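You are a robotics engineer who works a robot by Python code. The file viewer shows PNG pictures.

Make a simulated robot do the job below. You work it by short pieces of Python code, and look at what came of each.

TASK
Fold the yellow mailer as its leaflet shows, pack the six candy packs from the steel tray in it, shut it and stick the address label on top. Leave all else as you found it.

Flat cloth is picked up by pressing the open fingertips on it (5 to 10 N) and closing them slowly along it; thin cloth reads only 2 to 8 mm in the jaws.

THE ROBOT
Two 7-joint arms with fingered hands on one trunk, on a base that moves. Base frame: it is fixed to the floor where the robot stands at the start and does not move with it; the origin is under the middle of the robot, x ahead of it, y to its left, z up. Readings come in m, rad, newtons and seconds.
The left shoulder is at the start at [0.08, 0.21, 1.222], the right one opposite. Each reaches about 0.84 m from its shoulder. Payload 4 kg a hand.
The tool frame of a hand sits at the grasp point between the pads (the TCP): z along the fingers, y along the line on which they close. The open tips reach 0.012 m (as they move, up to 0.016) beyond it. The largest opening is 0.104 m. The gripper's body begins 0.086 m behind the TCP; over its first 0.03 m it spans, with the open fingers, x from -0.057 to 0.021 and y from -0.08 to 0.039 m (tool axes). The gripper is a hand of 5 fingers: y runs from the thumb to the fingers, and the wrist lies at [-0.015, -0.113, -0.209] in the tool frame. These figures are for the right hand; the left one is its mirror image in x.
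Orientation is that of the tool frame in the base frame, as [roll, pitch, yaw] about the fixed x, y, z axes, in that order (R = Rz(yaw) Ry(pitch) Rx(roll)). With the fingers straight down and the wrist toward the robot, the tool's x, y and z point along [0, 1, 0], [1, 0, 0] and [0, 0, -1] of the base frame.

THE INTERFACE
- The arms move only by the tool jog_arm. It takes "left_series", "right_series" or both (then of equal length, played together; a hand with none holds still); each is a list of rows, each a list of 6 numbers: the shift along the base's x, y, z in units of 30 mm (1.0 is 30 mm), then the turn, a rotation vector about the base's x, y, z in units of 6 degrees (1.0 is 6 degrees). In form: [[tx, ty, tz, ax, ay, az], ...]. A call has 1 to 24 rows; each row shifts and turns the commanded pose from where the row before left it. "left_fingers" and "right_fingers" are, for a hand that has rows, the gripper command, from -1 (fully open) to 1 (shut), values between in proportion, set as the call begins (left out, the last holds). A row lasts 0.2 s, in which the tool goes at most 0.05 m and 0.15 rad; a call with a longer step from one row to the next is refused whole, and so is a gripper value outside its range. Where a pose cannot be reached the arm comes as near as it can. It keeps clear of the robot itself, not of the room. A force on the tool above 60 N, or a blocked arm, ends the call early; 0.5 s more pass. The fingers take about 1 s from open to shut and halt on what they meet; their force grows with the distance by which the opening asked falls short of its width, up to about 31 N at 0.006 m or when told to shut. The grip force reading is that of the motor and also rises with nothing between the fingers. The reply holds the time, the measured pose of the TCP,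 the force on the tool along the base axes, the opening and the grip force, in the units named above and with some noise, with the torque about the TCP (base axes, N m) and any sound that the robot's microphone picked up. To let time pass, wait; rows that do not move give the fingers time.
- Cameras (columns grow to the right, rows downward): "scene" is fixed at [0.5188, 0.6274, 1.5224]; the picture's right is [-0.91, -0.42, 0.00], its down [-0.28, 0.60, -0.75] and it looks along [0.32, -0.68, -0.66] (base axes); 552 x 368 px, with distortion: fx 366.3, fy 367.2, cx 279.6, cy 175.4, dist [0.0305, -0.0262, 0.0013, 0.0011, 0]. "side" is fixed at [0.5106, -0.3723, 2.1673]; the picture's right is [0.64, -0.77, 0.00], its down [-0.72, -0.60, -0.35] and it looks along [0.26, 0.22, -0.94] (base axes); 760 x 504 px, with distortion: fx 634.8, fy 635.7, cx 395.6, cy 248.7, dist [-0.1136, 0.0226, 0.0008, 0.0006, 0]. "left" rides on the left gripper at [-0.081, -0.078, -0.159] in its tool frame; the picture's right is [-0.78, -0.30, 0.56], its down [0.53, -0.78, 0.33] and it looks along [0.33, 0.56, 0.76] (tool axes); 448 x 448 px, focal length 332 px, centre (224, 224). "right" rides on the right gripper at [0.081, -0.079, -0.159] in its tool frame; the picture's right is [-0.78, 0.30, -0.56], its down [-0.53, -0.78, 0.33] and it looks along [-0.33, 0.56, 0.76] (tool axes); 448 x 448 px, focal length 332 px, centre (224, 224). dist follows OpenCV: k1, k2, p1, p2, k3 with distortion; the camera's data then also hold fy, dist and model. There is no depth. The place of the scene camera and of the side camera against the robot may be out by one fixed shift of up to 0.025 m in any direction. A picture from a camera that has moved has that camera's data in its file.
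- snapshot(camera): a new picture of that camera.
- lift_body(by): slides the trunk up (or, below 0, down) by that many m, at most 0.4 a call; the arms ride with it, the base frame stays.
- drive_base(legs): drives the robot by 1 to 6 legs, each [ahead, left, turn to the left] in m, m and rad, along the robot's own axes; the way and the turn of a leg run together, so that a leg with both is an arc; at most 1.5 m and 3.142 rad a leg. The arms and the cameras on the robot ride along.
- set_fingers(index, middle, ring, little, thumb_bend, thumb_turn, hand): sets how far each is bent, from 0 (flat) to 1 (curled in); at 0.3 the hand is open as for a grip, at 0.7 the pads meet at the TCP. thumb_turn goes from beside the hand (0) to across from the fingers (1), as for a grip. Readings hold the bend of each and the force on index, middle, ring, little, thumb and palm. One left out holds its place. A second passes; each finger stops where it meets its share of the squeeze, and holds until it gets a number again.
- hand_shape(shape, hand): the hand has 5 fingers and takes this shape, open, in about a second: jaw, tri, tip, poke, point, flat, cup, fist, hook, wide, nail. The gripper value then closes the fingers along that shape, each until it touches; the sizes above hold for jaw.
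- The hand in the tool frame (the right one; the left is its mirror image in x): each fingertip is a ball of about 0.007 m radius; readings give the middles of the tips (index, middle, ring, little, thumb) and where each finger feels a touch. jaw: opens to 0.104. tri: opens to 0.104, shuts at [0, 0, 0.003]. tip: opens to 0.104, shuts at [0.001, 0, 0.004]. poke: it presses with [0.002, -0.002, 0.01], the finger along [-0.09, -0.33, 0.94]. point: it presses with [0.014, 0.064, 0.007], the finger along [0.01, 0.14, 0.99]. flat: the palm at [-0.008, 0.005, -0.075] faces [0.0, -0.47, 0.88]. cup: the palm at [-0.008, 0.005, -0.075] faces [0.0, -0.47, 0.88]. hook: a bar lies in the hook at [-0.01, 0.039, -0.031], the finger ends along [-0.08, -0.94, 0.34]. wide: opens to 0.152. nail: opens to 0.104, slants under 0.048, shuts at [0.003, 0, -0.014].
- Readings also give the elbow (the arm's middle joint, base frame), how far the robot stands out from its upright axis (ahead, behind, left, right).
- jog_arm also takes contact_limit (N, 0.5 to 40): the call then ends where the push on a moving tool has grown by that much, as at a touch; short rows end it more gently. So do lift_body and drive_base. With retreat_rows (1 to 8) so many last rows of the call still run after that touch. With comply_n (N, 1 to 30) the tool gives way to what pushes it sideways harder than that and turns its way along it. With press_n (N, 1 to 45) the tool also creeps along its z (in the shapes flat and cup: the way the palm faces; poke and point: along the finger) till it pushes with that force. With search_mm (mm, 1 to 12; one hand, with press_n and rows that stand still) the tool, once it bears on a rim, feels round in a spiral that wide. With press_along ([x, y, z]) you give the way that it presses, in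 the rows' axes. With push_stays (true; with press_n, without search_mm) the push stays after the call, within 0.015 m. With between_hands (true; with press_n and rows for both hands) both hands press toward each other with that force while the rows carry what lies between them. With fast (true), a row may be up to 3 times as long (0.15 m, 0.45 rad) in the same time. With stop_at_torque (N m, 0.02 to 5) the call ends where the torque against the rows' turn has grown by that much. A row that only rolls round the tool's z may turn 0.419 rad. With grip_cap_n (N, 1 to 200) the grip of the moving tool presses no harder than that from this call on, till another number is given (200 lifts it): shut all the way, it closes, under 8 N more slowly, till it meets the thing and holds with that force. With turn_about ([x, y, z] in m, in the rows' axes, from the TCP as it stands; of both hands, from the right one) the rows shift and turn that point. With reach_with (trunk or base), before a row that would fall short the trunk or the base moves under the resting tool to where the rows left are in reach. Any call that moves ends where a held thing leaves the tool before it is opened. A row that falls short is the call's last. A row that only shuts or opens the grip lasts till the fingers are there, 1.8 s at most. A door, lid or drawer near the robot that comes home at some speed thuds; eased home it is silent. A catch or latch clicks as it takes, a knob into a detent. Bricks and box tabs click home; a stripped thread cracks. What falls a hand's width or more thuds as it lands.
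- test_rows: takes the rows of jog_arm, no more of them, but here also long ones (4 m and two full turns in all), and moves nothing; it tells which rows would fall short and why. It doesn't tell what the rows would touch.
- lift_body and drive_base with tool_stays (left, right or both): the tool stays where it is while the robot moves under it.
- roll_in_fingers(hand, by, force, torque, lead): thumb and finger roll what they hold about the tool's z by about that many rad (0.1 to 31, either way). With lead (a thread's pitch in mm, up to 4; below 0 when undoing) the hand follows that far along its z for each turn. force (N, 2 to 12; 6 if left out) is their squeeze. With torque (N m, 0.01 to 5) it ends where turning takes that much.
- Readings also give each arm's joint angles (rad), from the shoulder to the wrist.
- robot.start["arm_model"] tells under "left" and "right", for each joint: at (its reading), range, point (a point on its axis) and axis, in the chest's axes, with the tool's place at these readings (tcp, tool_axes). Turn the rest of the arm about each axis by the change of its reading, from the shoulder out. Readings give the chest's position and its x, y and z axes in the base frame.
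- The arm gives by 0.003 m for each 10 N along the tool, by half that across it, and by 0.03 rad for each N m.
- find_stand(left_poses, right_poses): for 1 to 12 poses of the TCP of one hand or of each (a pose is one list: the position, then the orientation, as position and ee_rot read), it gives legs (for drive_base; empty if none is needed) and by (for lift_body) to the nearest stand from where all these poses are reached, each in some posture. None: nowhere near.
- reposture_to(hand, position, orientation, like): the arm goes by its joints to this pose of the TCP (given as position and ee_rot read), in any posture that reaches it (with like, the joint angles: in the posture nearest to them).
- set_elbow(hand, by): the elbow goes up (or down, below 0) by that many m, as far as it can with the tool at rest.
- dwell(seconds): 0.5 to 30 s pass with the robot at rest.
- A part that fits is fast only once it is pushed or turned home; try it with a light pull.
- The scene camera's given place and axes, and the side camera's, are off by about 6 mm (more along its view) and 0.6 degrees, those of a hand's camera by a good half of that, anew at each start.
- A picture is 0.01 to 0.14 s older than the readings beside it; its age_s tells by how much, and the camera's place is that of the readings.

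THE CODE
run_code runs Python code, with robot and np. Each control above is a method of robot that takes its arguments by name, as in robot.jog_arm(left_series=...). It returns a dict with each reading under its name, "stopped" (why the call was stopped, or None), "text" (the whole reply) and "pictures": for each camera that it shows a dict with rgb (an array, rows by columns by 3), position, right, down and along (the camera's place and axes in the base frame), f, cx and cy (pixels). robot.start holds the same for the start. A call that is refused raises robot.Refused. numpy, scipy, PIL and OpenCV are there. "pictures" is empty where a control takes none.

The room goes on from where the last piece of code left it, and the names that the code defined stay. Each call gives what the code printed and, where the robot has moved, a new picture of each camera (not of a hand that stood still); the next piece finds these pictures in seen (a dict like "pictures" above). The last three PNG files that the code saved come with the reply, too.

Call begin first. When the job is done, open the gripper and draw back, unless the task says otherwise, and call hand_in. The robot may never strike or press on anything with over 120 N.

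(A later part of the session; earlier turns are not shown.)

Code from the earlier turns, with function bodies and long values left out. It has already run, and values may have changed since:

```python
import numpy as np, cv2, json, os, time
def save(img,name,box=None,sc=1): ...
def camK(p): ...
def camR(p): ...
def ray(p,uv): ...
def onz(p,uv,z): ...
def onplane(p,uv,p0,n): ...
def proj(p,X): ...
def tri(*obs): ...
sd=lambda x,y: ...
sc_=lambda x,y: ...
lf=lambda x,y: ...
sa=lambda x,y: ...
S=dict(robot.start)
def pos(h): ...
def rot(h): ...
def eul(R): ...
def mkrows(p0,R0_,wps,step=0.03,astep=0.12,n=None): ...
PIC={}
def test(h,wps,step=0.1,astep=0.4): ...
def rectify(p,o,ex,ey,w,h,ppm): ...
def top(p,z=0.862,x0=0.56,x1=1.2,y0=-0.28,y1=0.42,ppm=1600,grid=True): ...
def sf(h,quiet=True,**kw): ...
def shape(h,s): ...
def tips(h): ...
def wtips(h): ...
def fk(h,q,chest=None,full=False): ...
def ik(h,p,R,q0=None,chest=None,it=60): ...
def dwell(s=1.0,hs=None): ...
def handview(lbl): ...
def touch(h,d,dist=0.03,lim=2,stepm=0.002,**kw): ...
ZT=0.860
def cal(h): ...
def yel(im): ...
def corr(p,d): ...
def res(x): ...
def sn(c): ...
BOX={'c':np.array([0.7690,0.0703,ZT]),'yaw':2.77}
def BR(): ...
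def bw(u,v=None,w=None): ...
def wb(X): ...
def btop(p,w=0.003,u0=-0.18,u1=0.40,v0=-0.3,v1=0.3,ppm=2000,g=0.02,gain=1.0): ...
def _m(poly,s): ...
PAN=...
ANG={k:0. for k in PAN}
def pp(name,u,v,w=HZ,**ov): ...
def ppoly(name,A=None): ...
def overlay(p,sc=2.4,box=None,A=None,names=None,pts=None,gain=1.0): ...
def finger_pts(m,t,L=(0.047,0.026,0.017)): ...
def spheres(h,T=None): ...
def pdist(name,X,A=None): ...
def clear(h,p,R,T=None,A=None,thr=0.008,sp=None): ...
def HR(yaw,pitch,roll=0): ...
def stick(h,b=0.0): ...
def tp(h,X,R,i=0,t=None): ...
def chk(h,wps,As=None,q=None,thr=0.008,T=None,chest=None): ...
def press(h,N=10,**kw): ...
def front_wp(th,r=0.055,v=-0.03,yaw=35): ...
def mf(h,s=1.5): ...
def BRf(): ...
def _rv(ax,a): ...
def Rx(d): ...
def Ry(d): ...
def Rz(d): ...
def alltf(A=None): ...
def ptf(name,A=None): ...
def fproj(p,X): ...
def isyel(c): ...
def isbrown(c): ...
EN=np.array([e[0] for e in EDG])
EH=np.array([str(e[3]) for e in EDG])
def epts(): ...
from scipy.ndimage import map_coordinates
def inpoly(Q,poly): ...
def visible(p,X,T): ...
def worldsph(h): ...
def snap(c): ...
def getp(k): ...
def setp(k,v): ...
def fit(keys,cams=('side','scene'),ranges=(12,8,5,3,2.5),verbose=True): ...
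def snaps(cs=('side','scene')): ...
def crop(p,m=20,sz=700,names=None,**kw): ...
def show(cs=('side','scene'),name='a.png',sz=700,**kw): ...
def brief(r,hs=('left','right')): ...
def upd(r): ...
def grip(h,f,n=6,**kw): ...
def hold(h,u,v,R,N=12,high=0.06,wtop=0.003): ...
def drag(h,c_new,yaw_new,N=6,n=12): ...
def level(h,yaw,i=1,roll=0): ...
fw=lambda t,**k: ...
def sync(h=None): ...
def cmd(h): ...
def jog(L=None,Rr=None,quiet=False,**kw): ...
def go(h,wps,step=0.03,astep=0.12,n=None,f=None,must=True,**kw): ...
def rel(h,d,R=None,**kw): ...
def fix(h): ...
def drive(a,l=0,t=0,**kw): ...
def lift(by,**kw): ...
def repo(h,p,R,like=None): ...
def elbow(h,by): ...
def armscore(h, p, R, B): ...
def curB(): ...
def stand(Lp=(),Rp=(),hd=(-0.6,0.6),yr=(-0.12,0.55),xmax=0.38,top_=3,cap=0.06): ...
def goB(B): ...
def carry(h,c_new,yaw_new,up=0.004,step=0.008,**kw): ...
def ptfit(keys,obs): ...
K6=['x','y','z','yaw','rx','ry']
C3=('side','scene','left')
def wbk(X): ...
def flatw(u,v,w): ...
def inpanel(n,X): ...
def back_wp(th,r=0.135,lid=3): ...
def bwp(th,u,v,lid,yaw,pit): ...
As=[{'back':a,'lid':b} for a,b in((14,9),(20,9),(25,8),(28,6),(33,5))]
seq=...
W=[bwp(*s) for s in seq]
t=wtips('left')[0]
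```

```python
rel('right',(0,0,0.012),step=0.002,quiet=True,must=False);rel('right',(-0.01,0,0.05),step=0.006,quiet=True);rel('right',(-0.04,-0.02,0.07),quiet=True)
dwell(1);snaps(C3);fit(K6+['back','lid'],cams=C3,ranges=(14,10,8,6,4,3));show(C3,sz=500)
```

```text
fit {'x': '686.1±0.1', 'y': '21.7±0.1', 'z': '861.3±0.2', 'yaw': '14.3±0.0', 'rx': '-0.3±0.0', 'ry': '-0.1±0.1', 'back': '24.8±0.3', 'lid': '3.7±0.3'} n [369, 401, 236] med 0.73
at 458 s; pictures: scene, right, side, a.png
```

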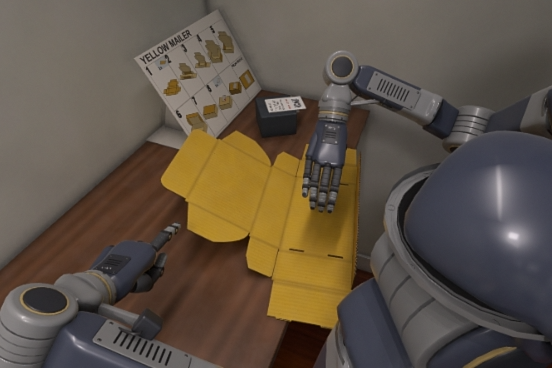

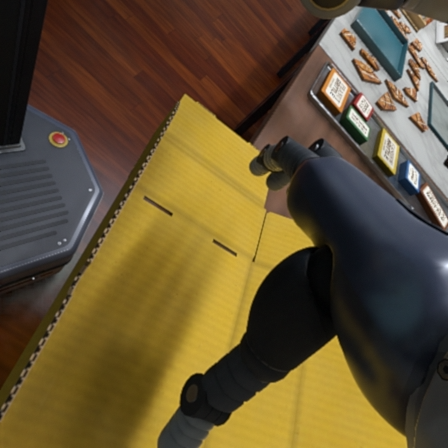

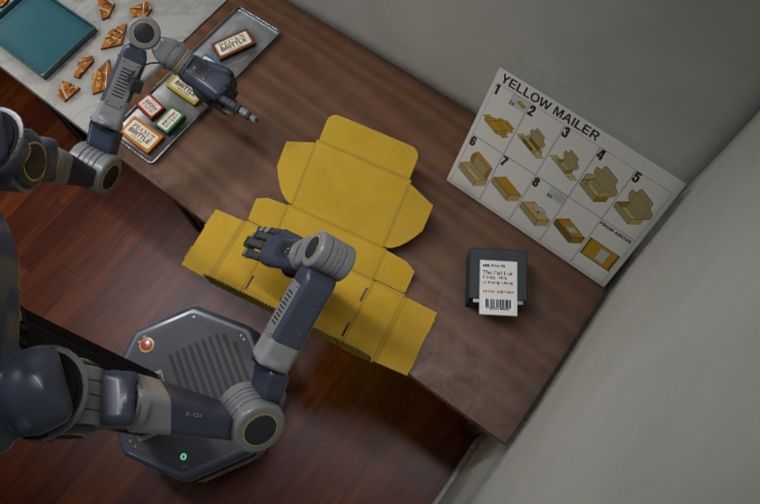

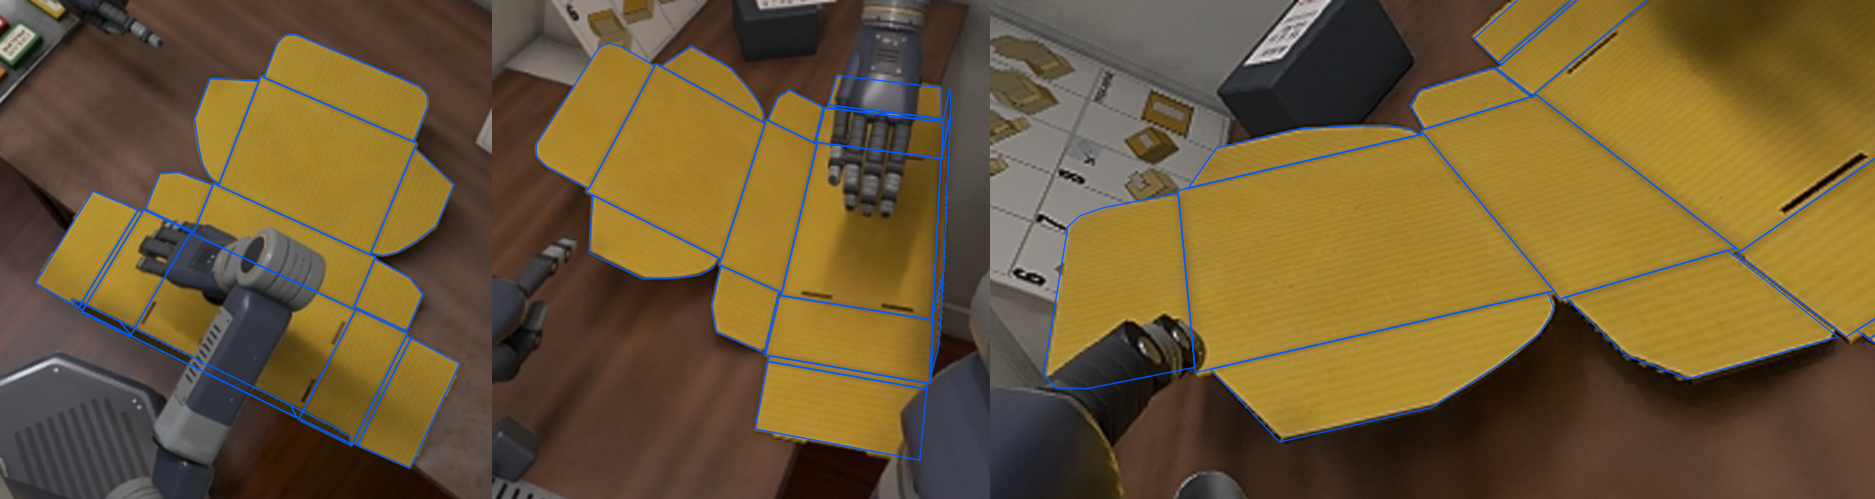

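```python
BOX['tilt']=[0,0];BOX['c'][2]=ZT;fit(['x','y','yaw','back','lid'],verbose=False,ranges=(4,3))
shape('right','jaw');grip('right',0.1,quiet=True)
Rg=HR(0,0)
go('right',[(bw(-0.0785,0.012,0.125),Rg)]);fix('right')
go('right',(bw(-0.0785,0.012,0.048),Rg),step=0.01)
grip('right',1,grip_cap_n=30);dwell(0.5)
def slide(h,c_new,yaw_new,n=4,cams=('side','scene'),extra=2,up=0.002,keys=()):
    rel(h,(0,0,up),quiet=True);c_new=np.r_[c_new[:2],ZT]
    for k in range(n+extra):
        snaps(cams);fit(['x','y','yaw',*keys],cams=cams,ranges=(16,12,8,6,4,3),verbose=False)
        print(k,np.round(BOX['c'][:2],4),round(BOX['yaw'],1))
        s=1/max(1,n-k);c1=BOX['c']+(c_new-BOX['c'])*s;dy=np.clip((yaw_new-BOX['yaw'])*min(1,1.5*s),-8,8)
        if k>=n and np.linalg.norm(c_new-BOX['c'])<0.004 and abs(dy)<1: break
        p,R=cmd(h);go(h,(c1+Rz(dy)@(p-BOX['c']),Rz(dy)@R),step=0.005,astep=0.02,quiet=True)
        BOX['c']=c1;BOX['yaw']+=dy*0.8
    rel(h,(0,0,-up),quiet=True)
slide('right',(0.757,0.12),3.9,n=5)
grip('right',0.1,quiet=True);rel('right',(0,0,0.09),step=0.015)
snaps(C3);fit(['x','y','yaw','front','back','lid'],cams=C3,ranges=(14,10,8,6,4,3));show(C3,sz=500)
```

```text
t=464.6 R p=[0.6044 0.0128 0.9775] F=[-0.6 -0.1  0.3] w=0.0465 ff=[0.0, 0.1, 0.0, 0.0, 0.1, 0.0] 
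t=467.8 R p=[0.6065 0.0158 0.908 ] F=[ 0.2 -0.7  0.2] w=0.0465 ff=[0.1, 0.0, 0.1, 0.1, 0.0, 0.0] 
t=471.4 R p=[0.6084 0.0141 0.908 ] F=[0.  0.2 0.1] w=0.0001 ff=[17.2, 9.2, 2.2, 0.0, 28.5, 0.0] 
0 [0.6894 0.0092] 5.1
1 [0.702  0.0267] 1.0
2 [0.7151 0.0466] 0.7
3 [0.73   0.0692] 0.9
4 [0.7421 0.0935] 2.7
5 [0.7582 0.1199] 3.8
t=485.0 R p=[0.6754 0.1278 0.9973] F=[ 0.6  0.7 -0.3] w=0.0462 ff=[0.0, 0.0, 0.0, 0.1, 0.0, 0.0] 
fit {'x': '758.1±0.1', 'y': '121.0±0.1', 'yaw': '3.9±0.0', 'front': '89.6±0.1', 'back': '24.9±0.3', 'lid': '0.9±0.4'} n [414, 391, 272] med 0.74
at 485 s; pictures: scene, right, side, a.png
```

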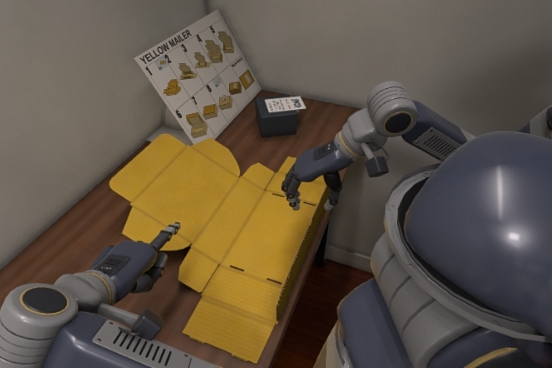

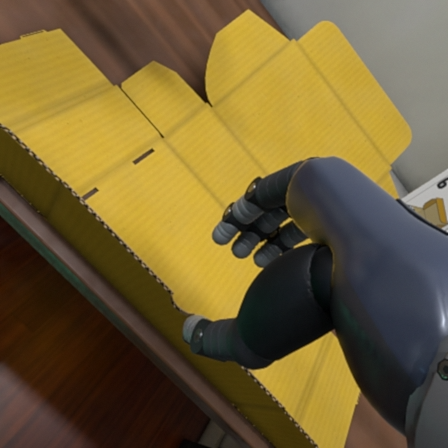

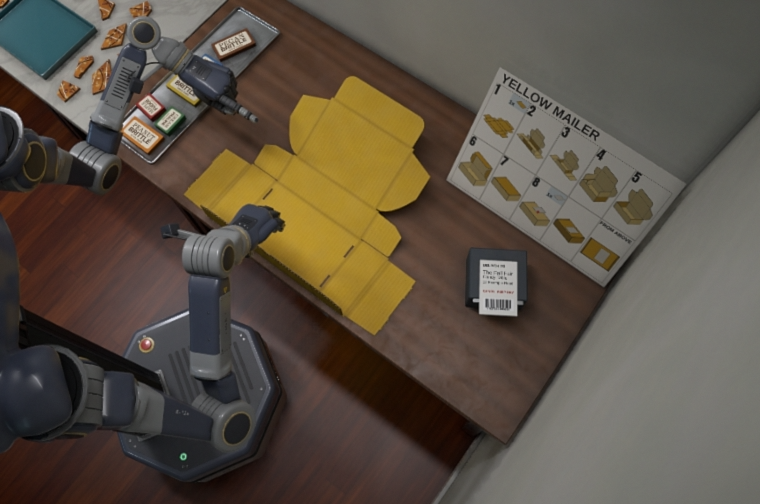

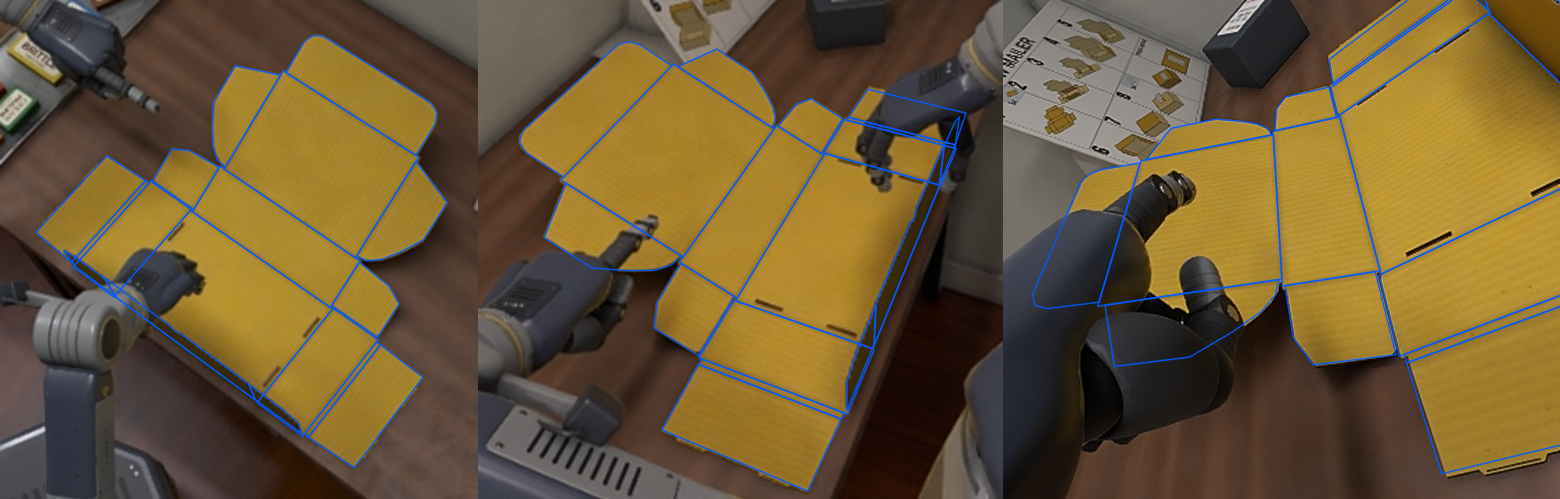

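```python
shape('right','wide');dwell(1.2)
RRh=HR(86,-0.5)
for c in [(-0.035,0.0)]:
    chk('right',[(bw(*c,-0.003),RRh)]*2,[{'back':100,'lid':10},{'back':105,'lid':10}],thr=0.02)
for c,yw in [((-0.046,-0.13),88),((-0.046,-0.16),88),((-0.04,-0.17),80),((-0.046,-0.18),88)]:
    print(c);chk('right',[(bw(*c,-0.003),HR(yw,-0.5))],[{'back':124,'lid':10}],thr=0.02)
def bw_(th,u,v,lid,yaw,pit,off=-0.008): return tp('left',pp('lid',u,v,off,back=th,lid=lid),HR(yaw,pit))
seq=[(25,.22,.20,1,-85,-18,-0.022),(25,.22,.105,1,-85,-18,-0.022),(33,.21,.105,3,-86,-28),(42,.197,.105,5,-88,-32),(55,.19,.11,8,-92,-30),(70,.19,.11,10,-96,-28),(85,.19,.11,10,-100,-25),(100,.19,.11,10,-104,-22)]
W=[bw_(*s) for s in seq]
chk('left',W,[{'back':s[0],'lid':s[3]} for s in seq],thr=0.015)
```

```text
0 [0.723 0.119 0.857] err0.000 [ 0.16  0.84 -1.13  1.01  1.39 -1.34 -1.4 ] elb [ 0.45 -0.09  1.08] {'base': ('middle3', 1), 'front': ('thumb1', 17), 'lid': ('wrist', -8), 'tuck': ('wrist', -8), 'wingR': ('wrist', -7), 'table': ('middle3', 4)}
1 [0.723 0.119 0.857] err0.000 [ 0.16  0.84 -1.13  1.01  1.39 -1.34 -1.4 ] elb [ 0.45 -0.09  1.08] {'base': ('middle3', 1), 'front': ('thumb1', 17), 'lid': ('wrist', -28), 'tuck': ('wrist', -27), 'wingR': ('wrist', -26), 'table': ('middle3', 4)}
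(-0.046, -0.13)
0 [ 0.721 -0.012  0.857] err0.000 [ 0.32  0.93 -1.08  0.81  1.45 -1.51 -1.73] elb [ 0.44 -0.12  1.09] {'base': ('middle3', 1), 'front': ('palm', 8), 'lid': ('palm', -3), 'feR': ('palm', 11), 'sideR': ('thumb3', 12), 'spR': ('thumb3', 7), 'inR': ('thumb3', 3), 'wingR': ('palm', -18), 'table': ('middle3', 4)}
(-0.046, -0.16)
0 [ 0.723 -0.042  0.857] err0.000 [ 0.32  0.96 -1.07  0.72  1.46 -1.54 -1.81] elb [ 0.44 -0.13  1.1 ] {'base': ('middle3', 1), 'front': ('index1', 11), 'lid': ('little1', 4), 'feR': ('palm', 8), 'inR': ('thumb3', 3), 'wingR': ('palm', -10), 'table': ('middle3', 4)}
(-0.04, -0.17)
0 [ 0.73  -0.051  0.857] err0.000 [ 0.36  0.94 -1.04  0.75  1.44 -1.48 -1.71] elb [ 0.44 -0.13  1.1 ] {'base': ('middle3', 1), 'back': ('little2', 11), 'lid': ('little1', -2), 'feR': ('palm', 18), 'beR': ('little2', 14), 'inR': ('thumb3', 4), 'wingR': ('palm', -8), 'table': ('middle3', 4)}
(-0.046, -0.18)
0 [ 0.725 -0.062  0.857] err0.000 [ 0.32  0.99 -1.05  0.64  1.47 -1.56 -1.87] elb [ 0.45 -0.13  1.11] {'base': ('middle3', 1), 'front': ('index1', 14), 'lid': ('little1', 8), 'feR': ('palm', 9), 'sideR': ('middle3', 18), 'inR': ('thumb3', 4), 'wingR': ('palm', -3), 'table': ('middle3', 4)}
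0 [0.959 0.42  0.849] err0.000 [ 0.85  0.88 -0.35  0.44  1.23 -1.5  -1.85] elb [0.66 0.52 1.08] {'table': ('thumb2', 14)}
1 [0.966 0.325 0.849] err0.000 [ 0.7   0.8  -0.35  0.58  1.24 -1.37 -1.69] elb [0.66 0.49 1.06] {'lid': ('index2', 7), 'wingL': ('index1', -11), 'table': ('thumb2', 14)}
2 [0.945 0.313 0.862] err0.000 [ 0.73  0.72 -0.29  0.64  1.34 -1.44 -1.76] elb [0.64 0.48 1.04] {'lid': ('index3', -3), 'wingL': ('index2', -9)}
3 [0.926 0.307 0.866] err0.000 [ 0.74  0.67 -0.28  0.69  1.38 -1.5  -1.79] elb [0.62 0.48 1.03] {'lid': ('index3', -2), 'wingL': ('index1', -11)}
4 [0.906 0.312 0.883] err0.000 [ 0.77  0.64 -0.31  0.82  1.35 -1.58 -1.72] elb [0.62 0.49 1.03] {'lid': ('index3', 1), 'wingL': ('index1', -6)}
5 [0.885 0.312 0.9  ] err0.000 [ 0.8   0.61 -0.34  0.95  1.32 -1.66 -1.66] elb [0.61 0.49 1.02] {'lid': ('index3', 1), 'wingL': ('index2', 0)}
6 [0.862 0.312 0.911] err0.000 [ 0.82  0.58 -0.37  1.07  1.28 -1.73 -1.6 ] elb [0.6  0.49 1.02] {'lid': ('index3', 1), 'wingL': ('index3', 1)}
7 [0.838 0.311 0.915] err0.000 [ 0.83  0.54 -0.4   1.18  1.24 -1.79 -1.58] elb [0.59 0.49 1.01] {'lid': ('index3', 1), 'wingL': ('index3', 1)}
at 487 s; pictures: scene, right, side
```

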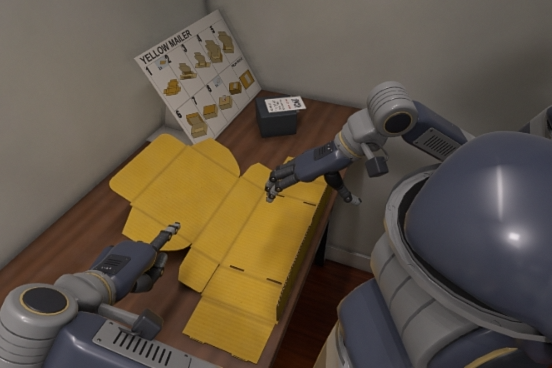

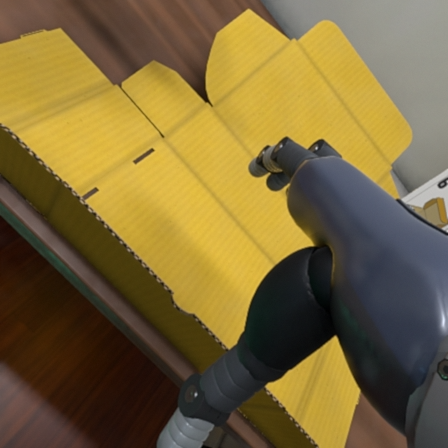

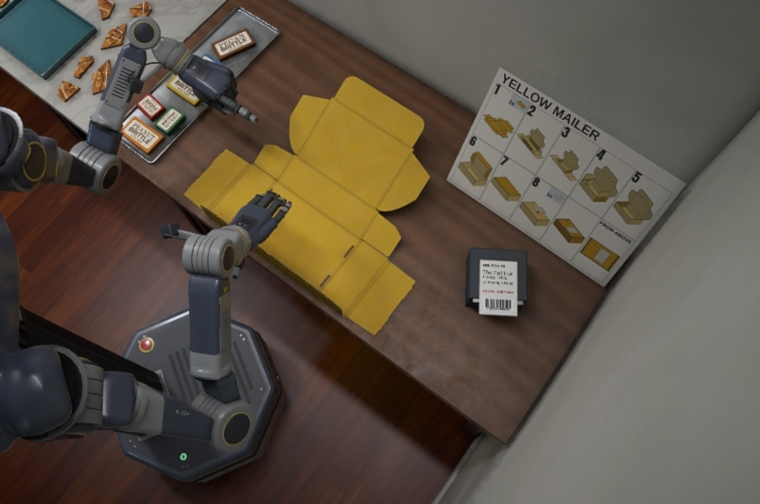

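```python
def hold(h,u,v,R,N=12,high=0.09,wtop=0.003,pre=()):
    zt=(tips(h)@R.T)[:,2].min()-0.0075
    p=bw(u,v,wtop-zt)
    go(h,list(pre)+[(p+[0,0,high],R)],quiet=True);fix(h)
    go(h,[(p+[0,0,0.008],R)],step=0.015,quiet=True)
    touch(h,(0,0,-1),0.018,2,0.0012,quiet=True)
    if N: press(h,N,press_along=[0,0,-1]);dwell(0.5,[h])
def unhold(h,up=0.1):
    rel(h,(0,0,0.015),step=0.004,quiet=True,must=False);sync(h);rel(h,(0,0,up-0.015),step=0.02,quiet=True)
hold('right',-0.036,-0.02,HR(86,-0.5),N=20)
snaps();fit(['x','y','yaw','back','lid'],ranges=(6,4,3))
seq=[(25,.22,.21,1,-85,-18,-0.03),(25,.22,.15,1,-85,-20,-0.026),(28,.215,.11,1,-85,-24,-0.018),(34,.21,.105,3,-86,-30),(42,.197,.105,5,-88,-33),(55,.19,.11,8,-92,-31),(70,.19,.11,10,-96,-28),(82,.19,.11,10,-100,-25),(95,.19,.11,10,-104,-22)]
W=[bw_(*s) for s in seq];W0=(W[0][0]+[0,0.02,0.06],W[0][1])
test('left',[W0]+W)
go('left',[W0,W[0]],step=0.02);fix('left')
go('left',W[1:6],step=0.006,astep=0.04);dwell(0.6,['left','right'])
ANG.update(back=55,lid=8);snaps();fit(['x','y','yaw','back','lid'],ranges=(14,10,8,6,4,3));print('finger',inpanel('lid',wtips('left')[0]));show(sz=500)
```

```text
t=496.2 R p=[0.724  0.1002 0.8537] F=[-0.5 -1.6 12.9] w=0.1519 ff=[0.6, 10.0, 0.0, 0.0, 7.3, 0.0] 
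t=496.7 R p=[0.7239 0.1    0.8541] F=[-2.  -2.9 18.6] w=0.1519 ff=[0.2, 11.3, 0.0, 0.1, 8.5, 0.0] 
fit {'x': '758.2±0.1', 'y': '120.9±0.1', 'yaw': '3.9±0.0', 'back': '25.5±0.4', 'lid': '0.3±0.6'} n [403, 411] med 0.84
every row is in reach
left fingertips at the last pose, as now bent (base frame): [[0.823, 0.236, 0.973], [0.863, 0.339, 0.966], [0.879, 0.34, 0.97], [0.89, 0.339, 0.974], [0.834, 0.294, 0.96]]
t=499.6 L p=[0.9642 0.4322 0.8417] F=[ 0.1 -0.1 -0.9] w=0.0459 ff=[0.1, 0.0, 0.0, 0.1, 0.0, 0.0] 
t=508.0 L p=[0.9052 0.3086 0.8806] F=[ 2.1  0.5 -1.5] w=0.0488 ff=[1.9, 0.0, 0.1, 0.0, 0.0, 0.1] 
t=508.6 L p=[0.907  0.3093 0.8818] F=[ 2.6  0.5 -0. ] w=0.0425 ff=[2.4, 0.0, 0.0, 0.1, 0.0, 0.1] | R p=[0.7241 0.0999 0.8548] F=[-3.2 -1.7 20.7] w=0.1516 ff=[0.1, 12.3, 0.0, 0.0, 8.7, 0.1] 
fit {'x': '757.7±0.1', 'y': '120.4±0.1', 'yaw': '4.0±0.0', 'back': '58.2±0.2', 'lid': '6.3±0.3'} n [442, 430] med 0.71
finger [ 0.1821  0.1113 -0.011 ]
at 509 s; pictures: scene, right, left, side, a.png
```

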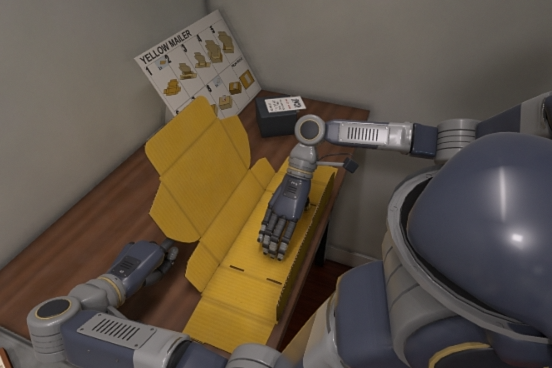

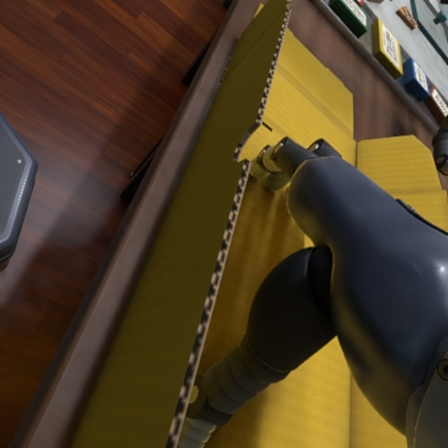

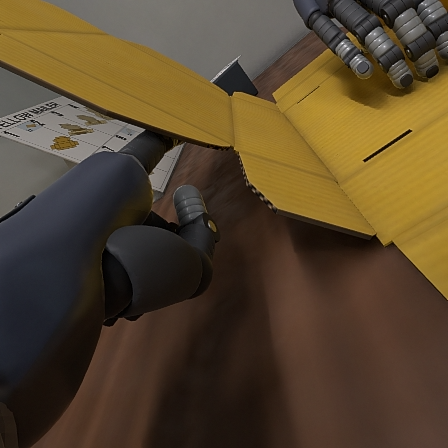

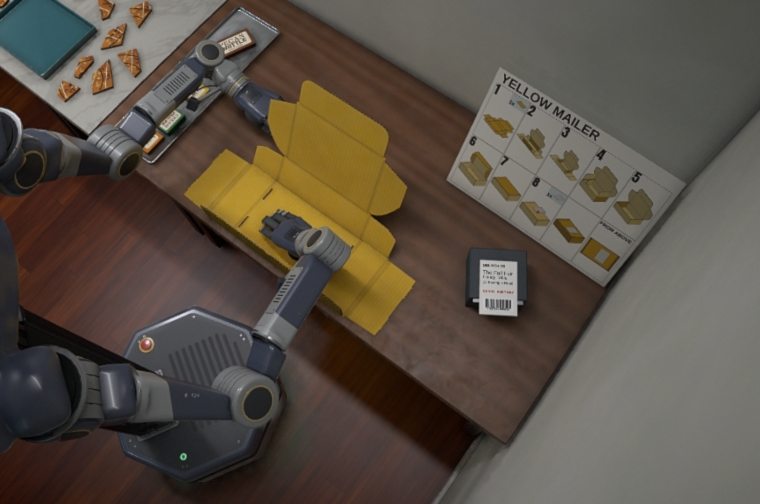

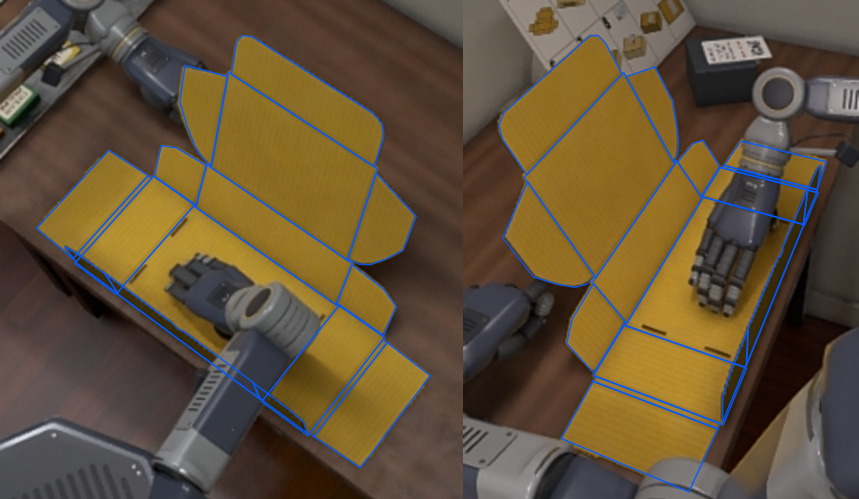

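```python
seq=[(70,.185,.108,7,-96,-28),(82,.182,.105,7,-100,-25),(96,.18,.105,7,-104,-22)]
go('left',[bw_(*s) for s in seq],step=0.006,astep=0.04);dwell(0.6,['left','right'])
ANG.update(back=96,lid=7);snaps();fit(['x','y','yaw','back','lid'],ranges=(20,14,10,8,6,4,3));print('finger',inpanel('lid',wtips('left')[0]));show(sz=500)
print(clear('right',pos('right'),rot('right'),thr=0.03))
seq=[(82,.182,.105,4,-102,-24),(68,.19,.105,1,-100,-26),(52,.2,.105,0,-98,-28)]
go('left',[bw_(*s) for s in seq],step=0.008,astep=0.04);dwell(1,['left','right'])
ANG.update(back=60,lid=0);snaps();fit(['x','y','yaw','back','lid'],ranges=(20,14,10,8,6,4,3));print('finger',inpanel('lid',wtips('left')[0]))
```

```text
t=511.9 L p=[0.8559 0.3024 0.9119] F=[ 1.9  0.5 -1.2] w=0.0490 ff=[1.8, 0.1, 0.0, 0.0, 0.0, 0.0] 
t=512.5 L p=[0.8557 0.3008 0.9127] F=[ 1.8 -0.9 -0.7] w=0.0514 ff=[1.5, 0.0, 0.0, 0.0, 0.0, 0.0] | R p=[0.7238 0.0999 0.855 ] F=[-3.2 -1.2 20.3] w=0.1516 ff=[0.0, 11.8, 0.1, 0.0, 8.2, 0.1] 
fit {'x': '757.5±0.1', 'y': '120.0±0.2', 'yaw': '3.9±0.0', 'back': '90.1±0.2', 'lid': '14.0±0.3'} n [453, 383] med 1.02
finger [ 0.1998  0.0996 -0.0035]
{'base': ('thumb3', -1), 'front': ('thumb1', 16), 'lid': ('wrist', 26), 'tuck': ('wrist', 28), 'feR': ('thumb2', 28), 'sideR': ('thumb3', 13), 'wingR': ('wrist', 23), 'table': ('thumb3', 2)}
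t=516.9 L p=[0.9349 0.3072 0.8746] F=[-0.7 -0.1  0. ] w=0.0458 ff=[0.0, 0.0, 0.0, 0.0, 0.1, 0.0] 
t=517.9 L p=[0.9346 0.3073 0.8744] F=[-0.1  0.   0. ] w=0.0457 ff=[0.0, 0.1, 0.0, 0.0, 0.1, 0.0] | R p=[0.724  0.1001 0.8549] F=[-2.5 -1.  20.1] w=0.1516 ff=[0.1, 11.6, 0.0, 0.0, 8.2, 0.0] 
fit {'x': '757.6±0.1', 'y': '120.5±0.1', 'yaw': '4.0±0.0', 'back': '56.1±0.3', 'lid': '2.8±0.4'} n [432, 384] med 0.73
finger [ 0.1925  0.103  -0.03  ]
at 518 s; pictures: scene, left, side, a.png
```

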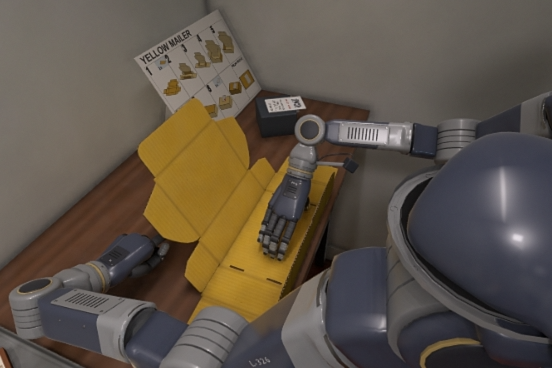

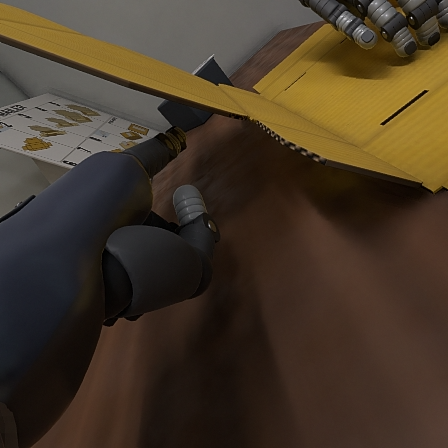

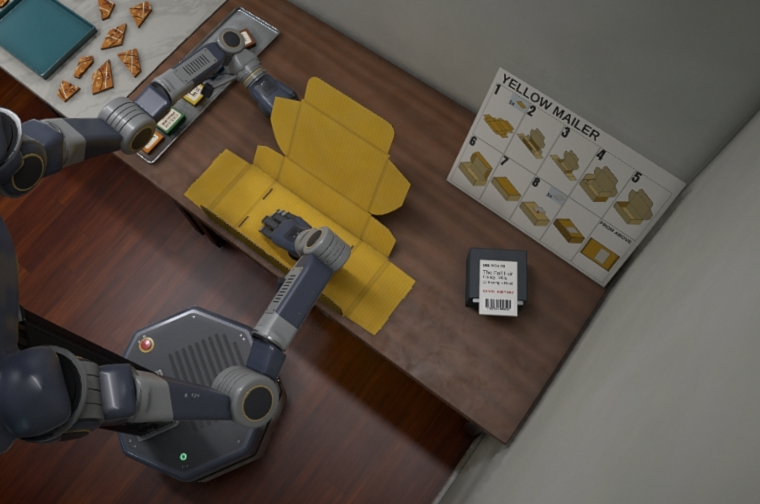

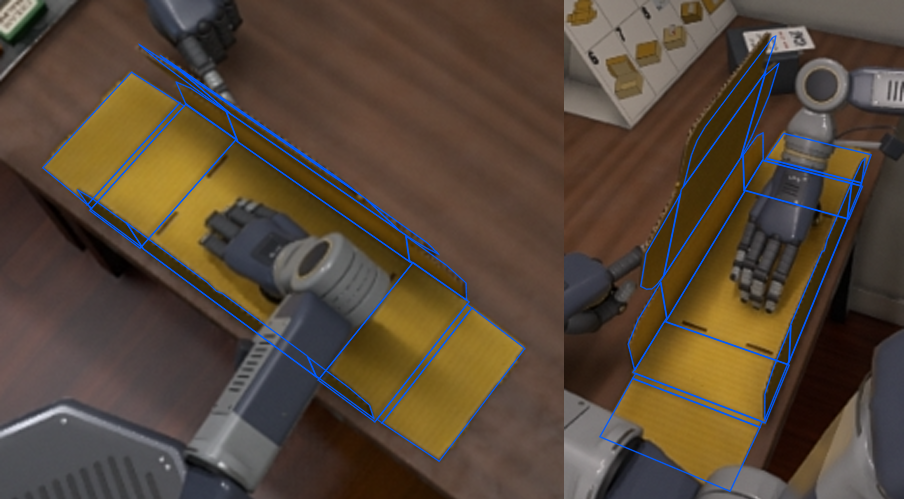

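```python
unhold('right',0.1)
hold('right',-0.046,-0.165,HR(88,-0.5),N=26)
snaps();fit(['x','y','yaw','back','lid'],ranges=(10,6,4,3))
seq=[(65,.18,.102,3,-102,-26),(80,.175,.10,6,-108,-24),(95,.172,.10,9,-112,-20),(108,.17,.10,10,-114,-16)]
W=[bw_(*s) for s in seq];chk('left',W+[bw_(130,.17,.10,10,-116,-10)],[{'back':s[0],'lid':s[3]} for s in seq]+[{'back':126,'lid':12}],thr=0.015)
test('left',W+[bw_(130,.17,.10,10,-116,-10)])
go('left',W,step=0.006,astep=0.04);dwell(0.6,['left','right'])
ANG.update(back=104,lid=12);snaps();fit(['x','y','yaw','back','lid'],ranges=(20,14,10,8,6,4,3));print('finger',inpanel('lid',wtips('left')[0]),tips('left')[0]);show(sz=600)
```

```text
t=530.1 R p=[ 0.7235 -0.0481  0.8528] F=[-0.5 -1.2 15.6] w=0.1516 ff=[1.3, 9.9, 0.0, 0.0, 11.7, 0.0] 
t=530.6 R p=[ 0.7236 -0.0482  0.8531] F=[-2.2 -2.3 25.4] w=0.1516 ff=[0.5, 13.5, 0.1, 0.0, 12.8, 0.1] 
fit {'x': '757.0±0.1', 'y': '121.0±0.2', 'yaw': '3.8±0.0', 'back': '55.5±0.3', 'lid': '3.4±0.4'} n [431, 399] med 0.72
0 [0.902 0.304 0.888] err0.000 [ 0.69  0.76 -0.31  0.69  1.28 -1.68 -1.79] elb [0.65 0.48 1.05] {'lid': ('index3', 1), 'wingL': ('index2', 1)}
1 [0.884 0.3   0.896] err0.000 [ 0.68  0.75 -0.34  0.76  1.26 -1.75 -1.78] elb [0.64 0.48 1.05] {'lid': ('index3', 1), 'wingL': ('index3', 3)}
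2 [0.864 0.3   0.902] err0.000 [ 0.69  0.71 -0.38  0.89  1.22 -1.8  -1.73] elb [0.63 0.48 1.04] {'back': ('index3', 14), 'lid': ('index3', 1), 'wingL': ('index3', 5)}
3 [0.848 0.3   0.903] err0.000 [ 0.71  0.66 -0.42  1.02  1.17 -1.83 -1.68] elb [0.62 0.48 1.03] {'back': ('index3', 12), 'lid': ('index3', 1), 'wingL': ('index3', 6)}
4 [0.82  0.301 0.897] err0.000 [ 0.74  0.58 -0.47  1.2   1.08 -1.85 -1.62] elb [0.6  0.48 1.02] {'back': ('index3', 12), 'lid': ('index3', -5), 'wingL': ('index3', 2)}
every row is in reach
left fingertips at the last pose, as now bent (base frame): [[0.775, 0.221, 0.937], [0.836, 0.312, 0.952], [0.851, 0.309, 0.957], [0.861, 0.305, 0.961], [0.799, 0.277, 0.936]]
t=534.7 L p=[0.8462 0.2991 0.9043] F=[ 2.7 -0.9  1.7] w=0.0453 ff=[2.1, 0.0, 0.0, 0.0, 0.0, 0.0] 
t=535.4 L p=[0.847  0.2997 0.9044] F=[ 1.3 -0.3  0.9] w=0.0453 ff=[1.3, 0.0, 0.1, 0.0, 0.1, 0.0] | R p=[ 0.7231 -0.0464  0.8542] F=[-4.1 -1.  26.1] w=0.1515 ff=[0.0, 15.2, 0.0, 0.0, 10.3, 0.1] 
fit {'x': '757.9±0.1', 'y': '120.9±0.2', 'yaw': '3.8±0.0', 'back': '114.8±0.2', 'lid': '-7.4±0.3'} n [390, 372] med 1.19
finger [ 0.1714  0.0977 -0.0188] [-0.0059  0.0946 -0.0225]
at 536 s; pictures: scene, right, left, side, a.png
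```

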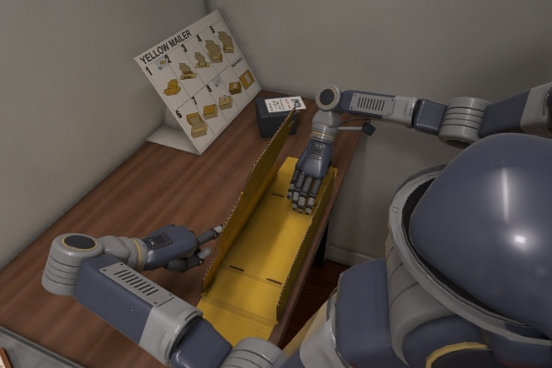

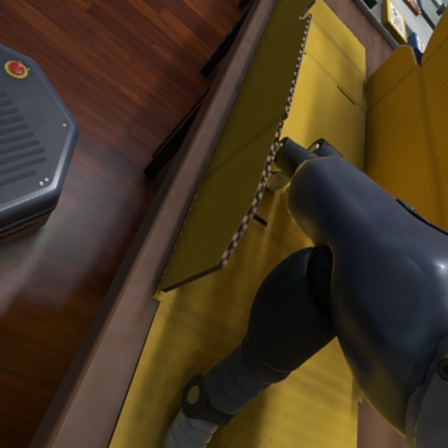

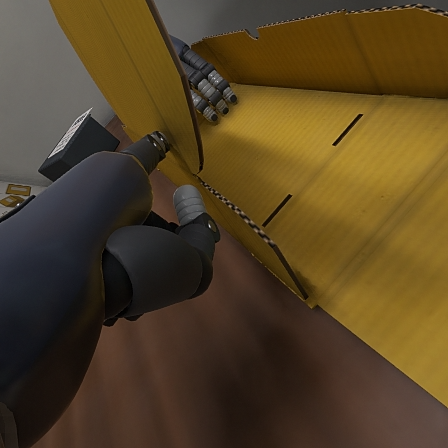

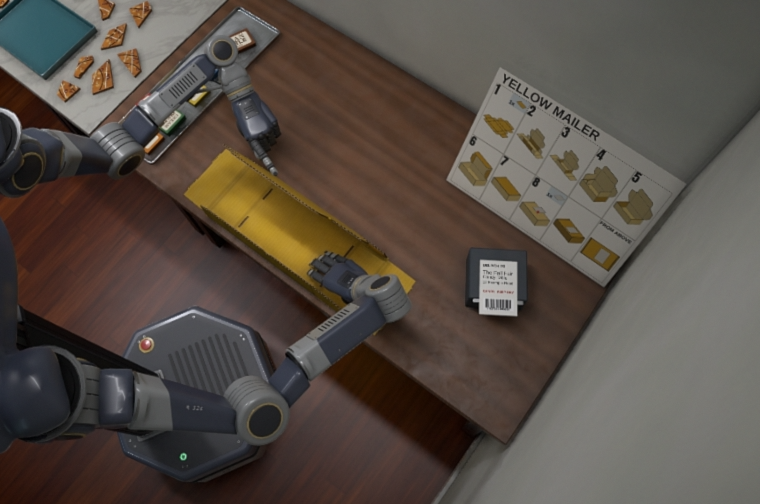

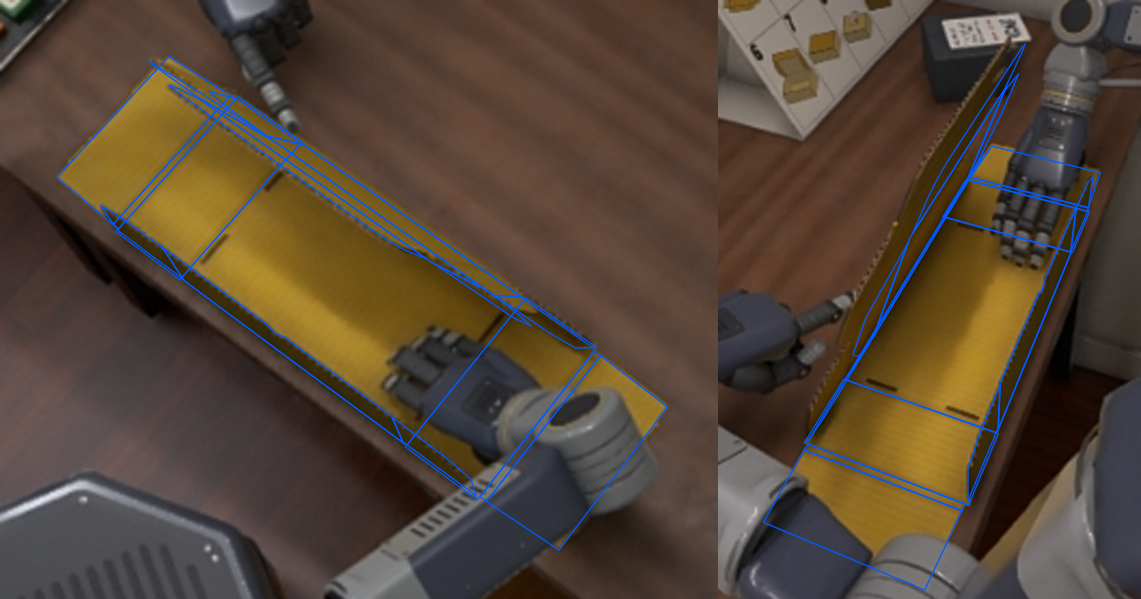

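```python
import itertools
def prep(p):
    if 'gx' not in p:
        im=cv2.GaussianBlur(np.asarray(p['rgb']).astype(np.float32),(0,0),0.9);lg=np.log(im[...,1]+8)
        near=cv2.dilate(isyel(im).astype(np.uint8),np.ones((5,5),np.uint8))
        p['gx']=cv2.Sobel(lg,cv2.CV_32F,1,0,ksize=3)/8*near;p['gy']=cv2.Sobel(lg,cv2.CV_32F,0,1,ksize=3)/8*near
        p['brown']=cv2.erode(isbrown(im).astype(np.uint8),np.ones((5,5),np.uint8)).astype(np.float32)
    return p
def escore(ps,names=None):
    X,D,T=epts();tot=0
    m=(EH!='slot') if names is None else np.isin(EN,names)
    X=X[m];D=D[m]
    for p in ps:
        prep(p);z=(X-p['position'])@p['along'];uv=fproj(p,X);t=fproj(p,X+D*.001)-uv;L=np.linalg.norm(t,axis=1);t/=L[:,None]+1e-9;n=np.c_[-t[:,1],t[:,0]]
        H,W_=p['gx'].shape;ok=visible(p,X,T)&(z>0.05)&(uv[:,0]>2)&(uv[:,1]>2)&(uv[:,0]<W_-3)&(uv[:,1]<H-3);best=0
        if not ok.any(): continue
        for o in (-1,0,1):
            q=(uv[ok]+o*n[ok])[:,::-1].T
            gx=map_coordinates(p['gx'],q,order=1);gy=map_coordinates(p['gy'],q,order=1)
            best=np.maximum(best,(np.abs(gx*n[ok,0]+gy*n[ok,1])-np.abs(gx*t[ok,0]+gy*t[ok,1]))*(1-0.15*abs(o)))
        tot+=((np.minimum(best,0.07)/0.07-0.25-1.5*map_coordinates(p['brown'],uv[ok][:,::-1].T,order=0))*np.minimum(1,L[ok]/(0.001*p['f']/z[ok])+0.2)).sum()
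    return tot
def desc(n): return [n]+[m for k,v in PAN.items() if v[0]==n for m in desc(k)]
def gfit(grid,cams=('side','scene','left','right'),verbose=True):
    ps=[PIC[c] for c in cams];keys=list(grid);out=[]
    names=None if any(k not in PAN for k in keys) else list({m for k in keys for m in desc(k)})
    for vals in itertools.product(*grid.values()):
        for k,v in zip(keys,vals): setp(k,float(v))
        out.append((escore(ps,names),vals))
    out.sort(key=lambda o:-o[0])
    for k,v in zip(keys,out[0][1]): setp(k,float(v))
    if verbose: print('gfit',keys,[(round(s),[round(float(x),1) for x in v]) for s,v in out[:4]])
C4=('side','scene','left','right')
t0=time.time();snaps(C4);gfit({'back':np.arange(92,120,2),'lid':np.arange(-10,22,3)});print(time.time()-t0)
fit(['back','lid'],cams=C4,ranges=(3,2));show(('scene','left','right'),sz=600);print('finger',inpanel('lid',wtips('left')[0]))
```

```text
gfit ['back', 'lid'] [(278, [110.0, 5.0]), (270, [112.0, 2.0]), (267, [108.0, 8.0]), (243, [106.0, 11.0])]
5.344050407409668
fit {'back': '108.0±0.1', 'lid': '8.2±0.2'} n [401, 420, 163, 203] med 0.81
finger [ 0.1688  0.0977 -0.013 ]
at 536 s; pictures: a.png
```

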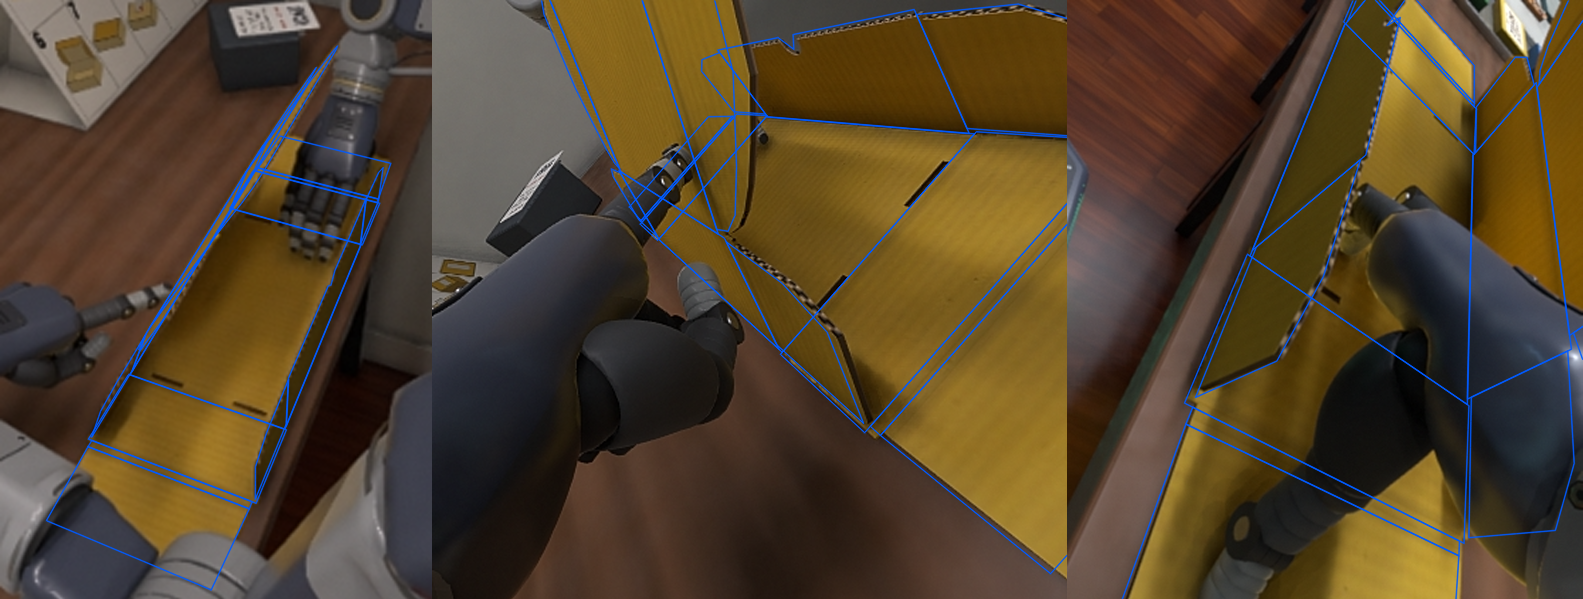

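```python
for k in range(4):
    dwell(0.7 if k<3 else 3);snaps(C4);gfit({'back':np.arange(98,116,3),'lid':np.arange(-4,22,4)},cams=('left','right'),verbose=False);fit(['back','lid'],cams=C4,ranges=(3,2));print(S['t'],S['left_mean force'],pos('left'))
show(('scene','left','right'),sz=500)
```

```text
fit {'back': '112.5±0.1', 'lid': '1.1±0.2'} n [303, 398, 152, 203] med 0.88
537.0 [0.85, 0.02, 0.51] [0.8465 0.3001 0.9045]
fit {'back': '107.9±0.2', 'lid': '7.8±0.3'} n [319, 376, 204, 191] med 0.99
538.2 [0.61, 0.74, 0.19] [0.8463 0.3001 0.9046]
fit {'back': '108.1±0.2', 'lid': '7.4±0.3'} n [312, 379, 203, 188] med 0.97
539.5 [1.05, 0.0, 0.52] [0.8462 0.3001 0.9045]
fit {'back': '112.2±0.2', 'lid': '5.6±0.3'} n [329, 385, 194, 213] med 0.92
543.5 [1.06, -0.07, 0.77] [0.8465 0.3    0.9045]
at 544 s; pictures: scene, left, side, a.png
```

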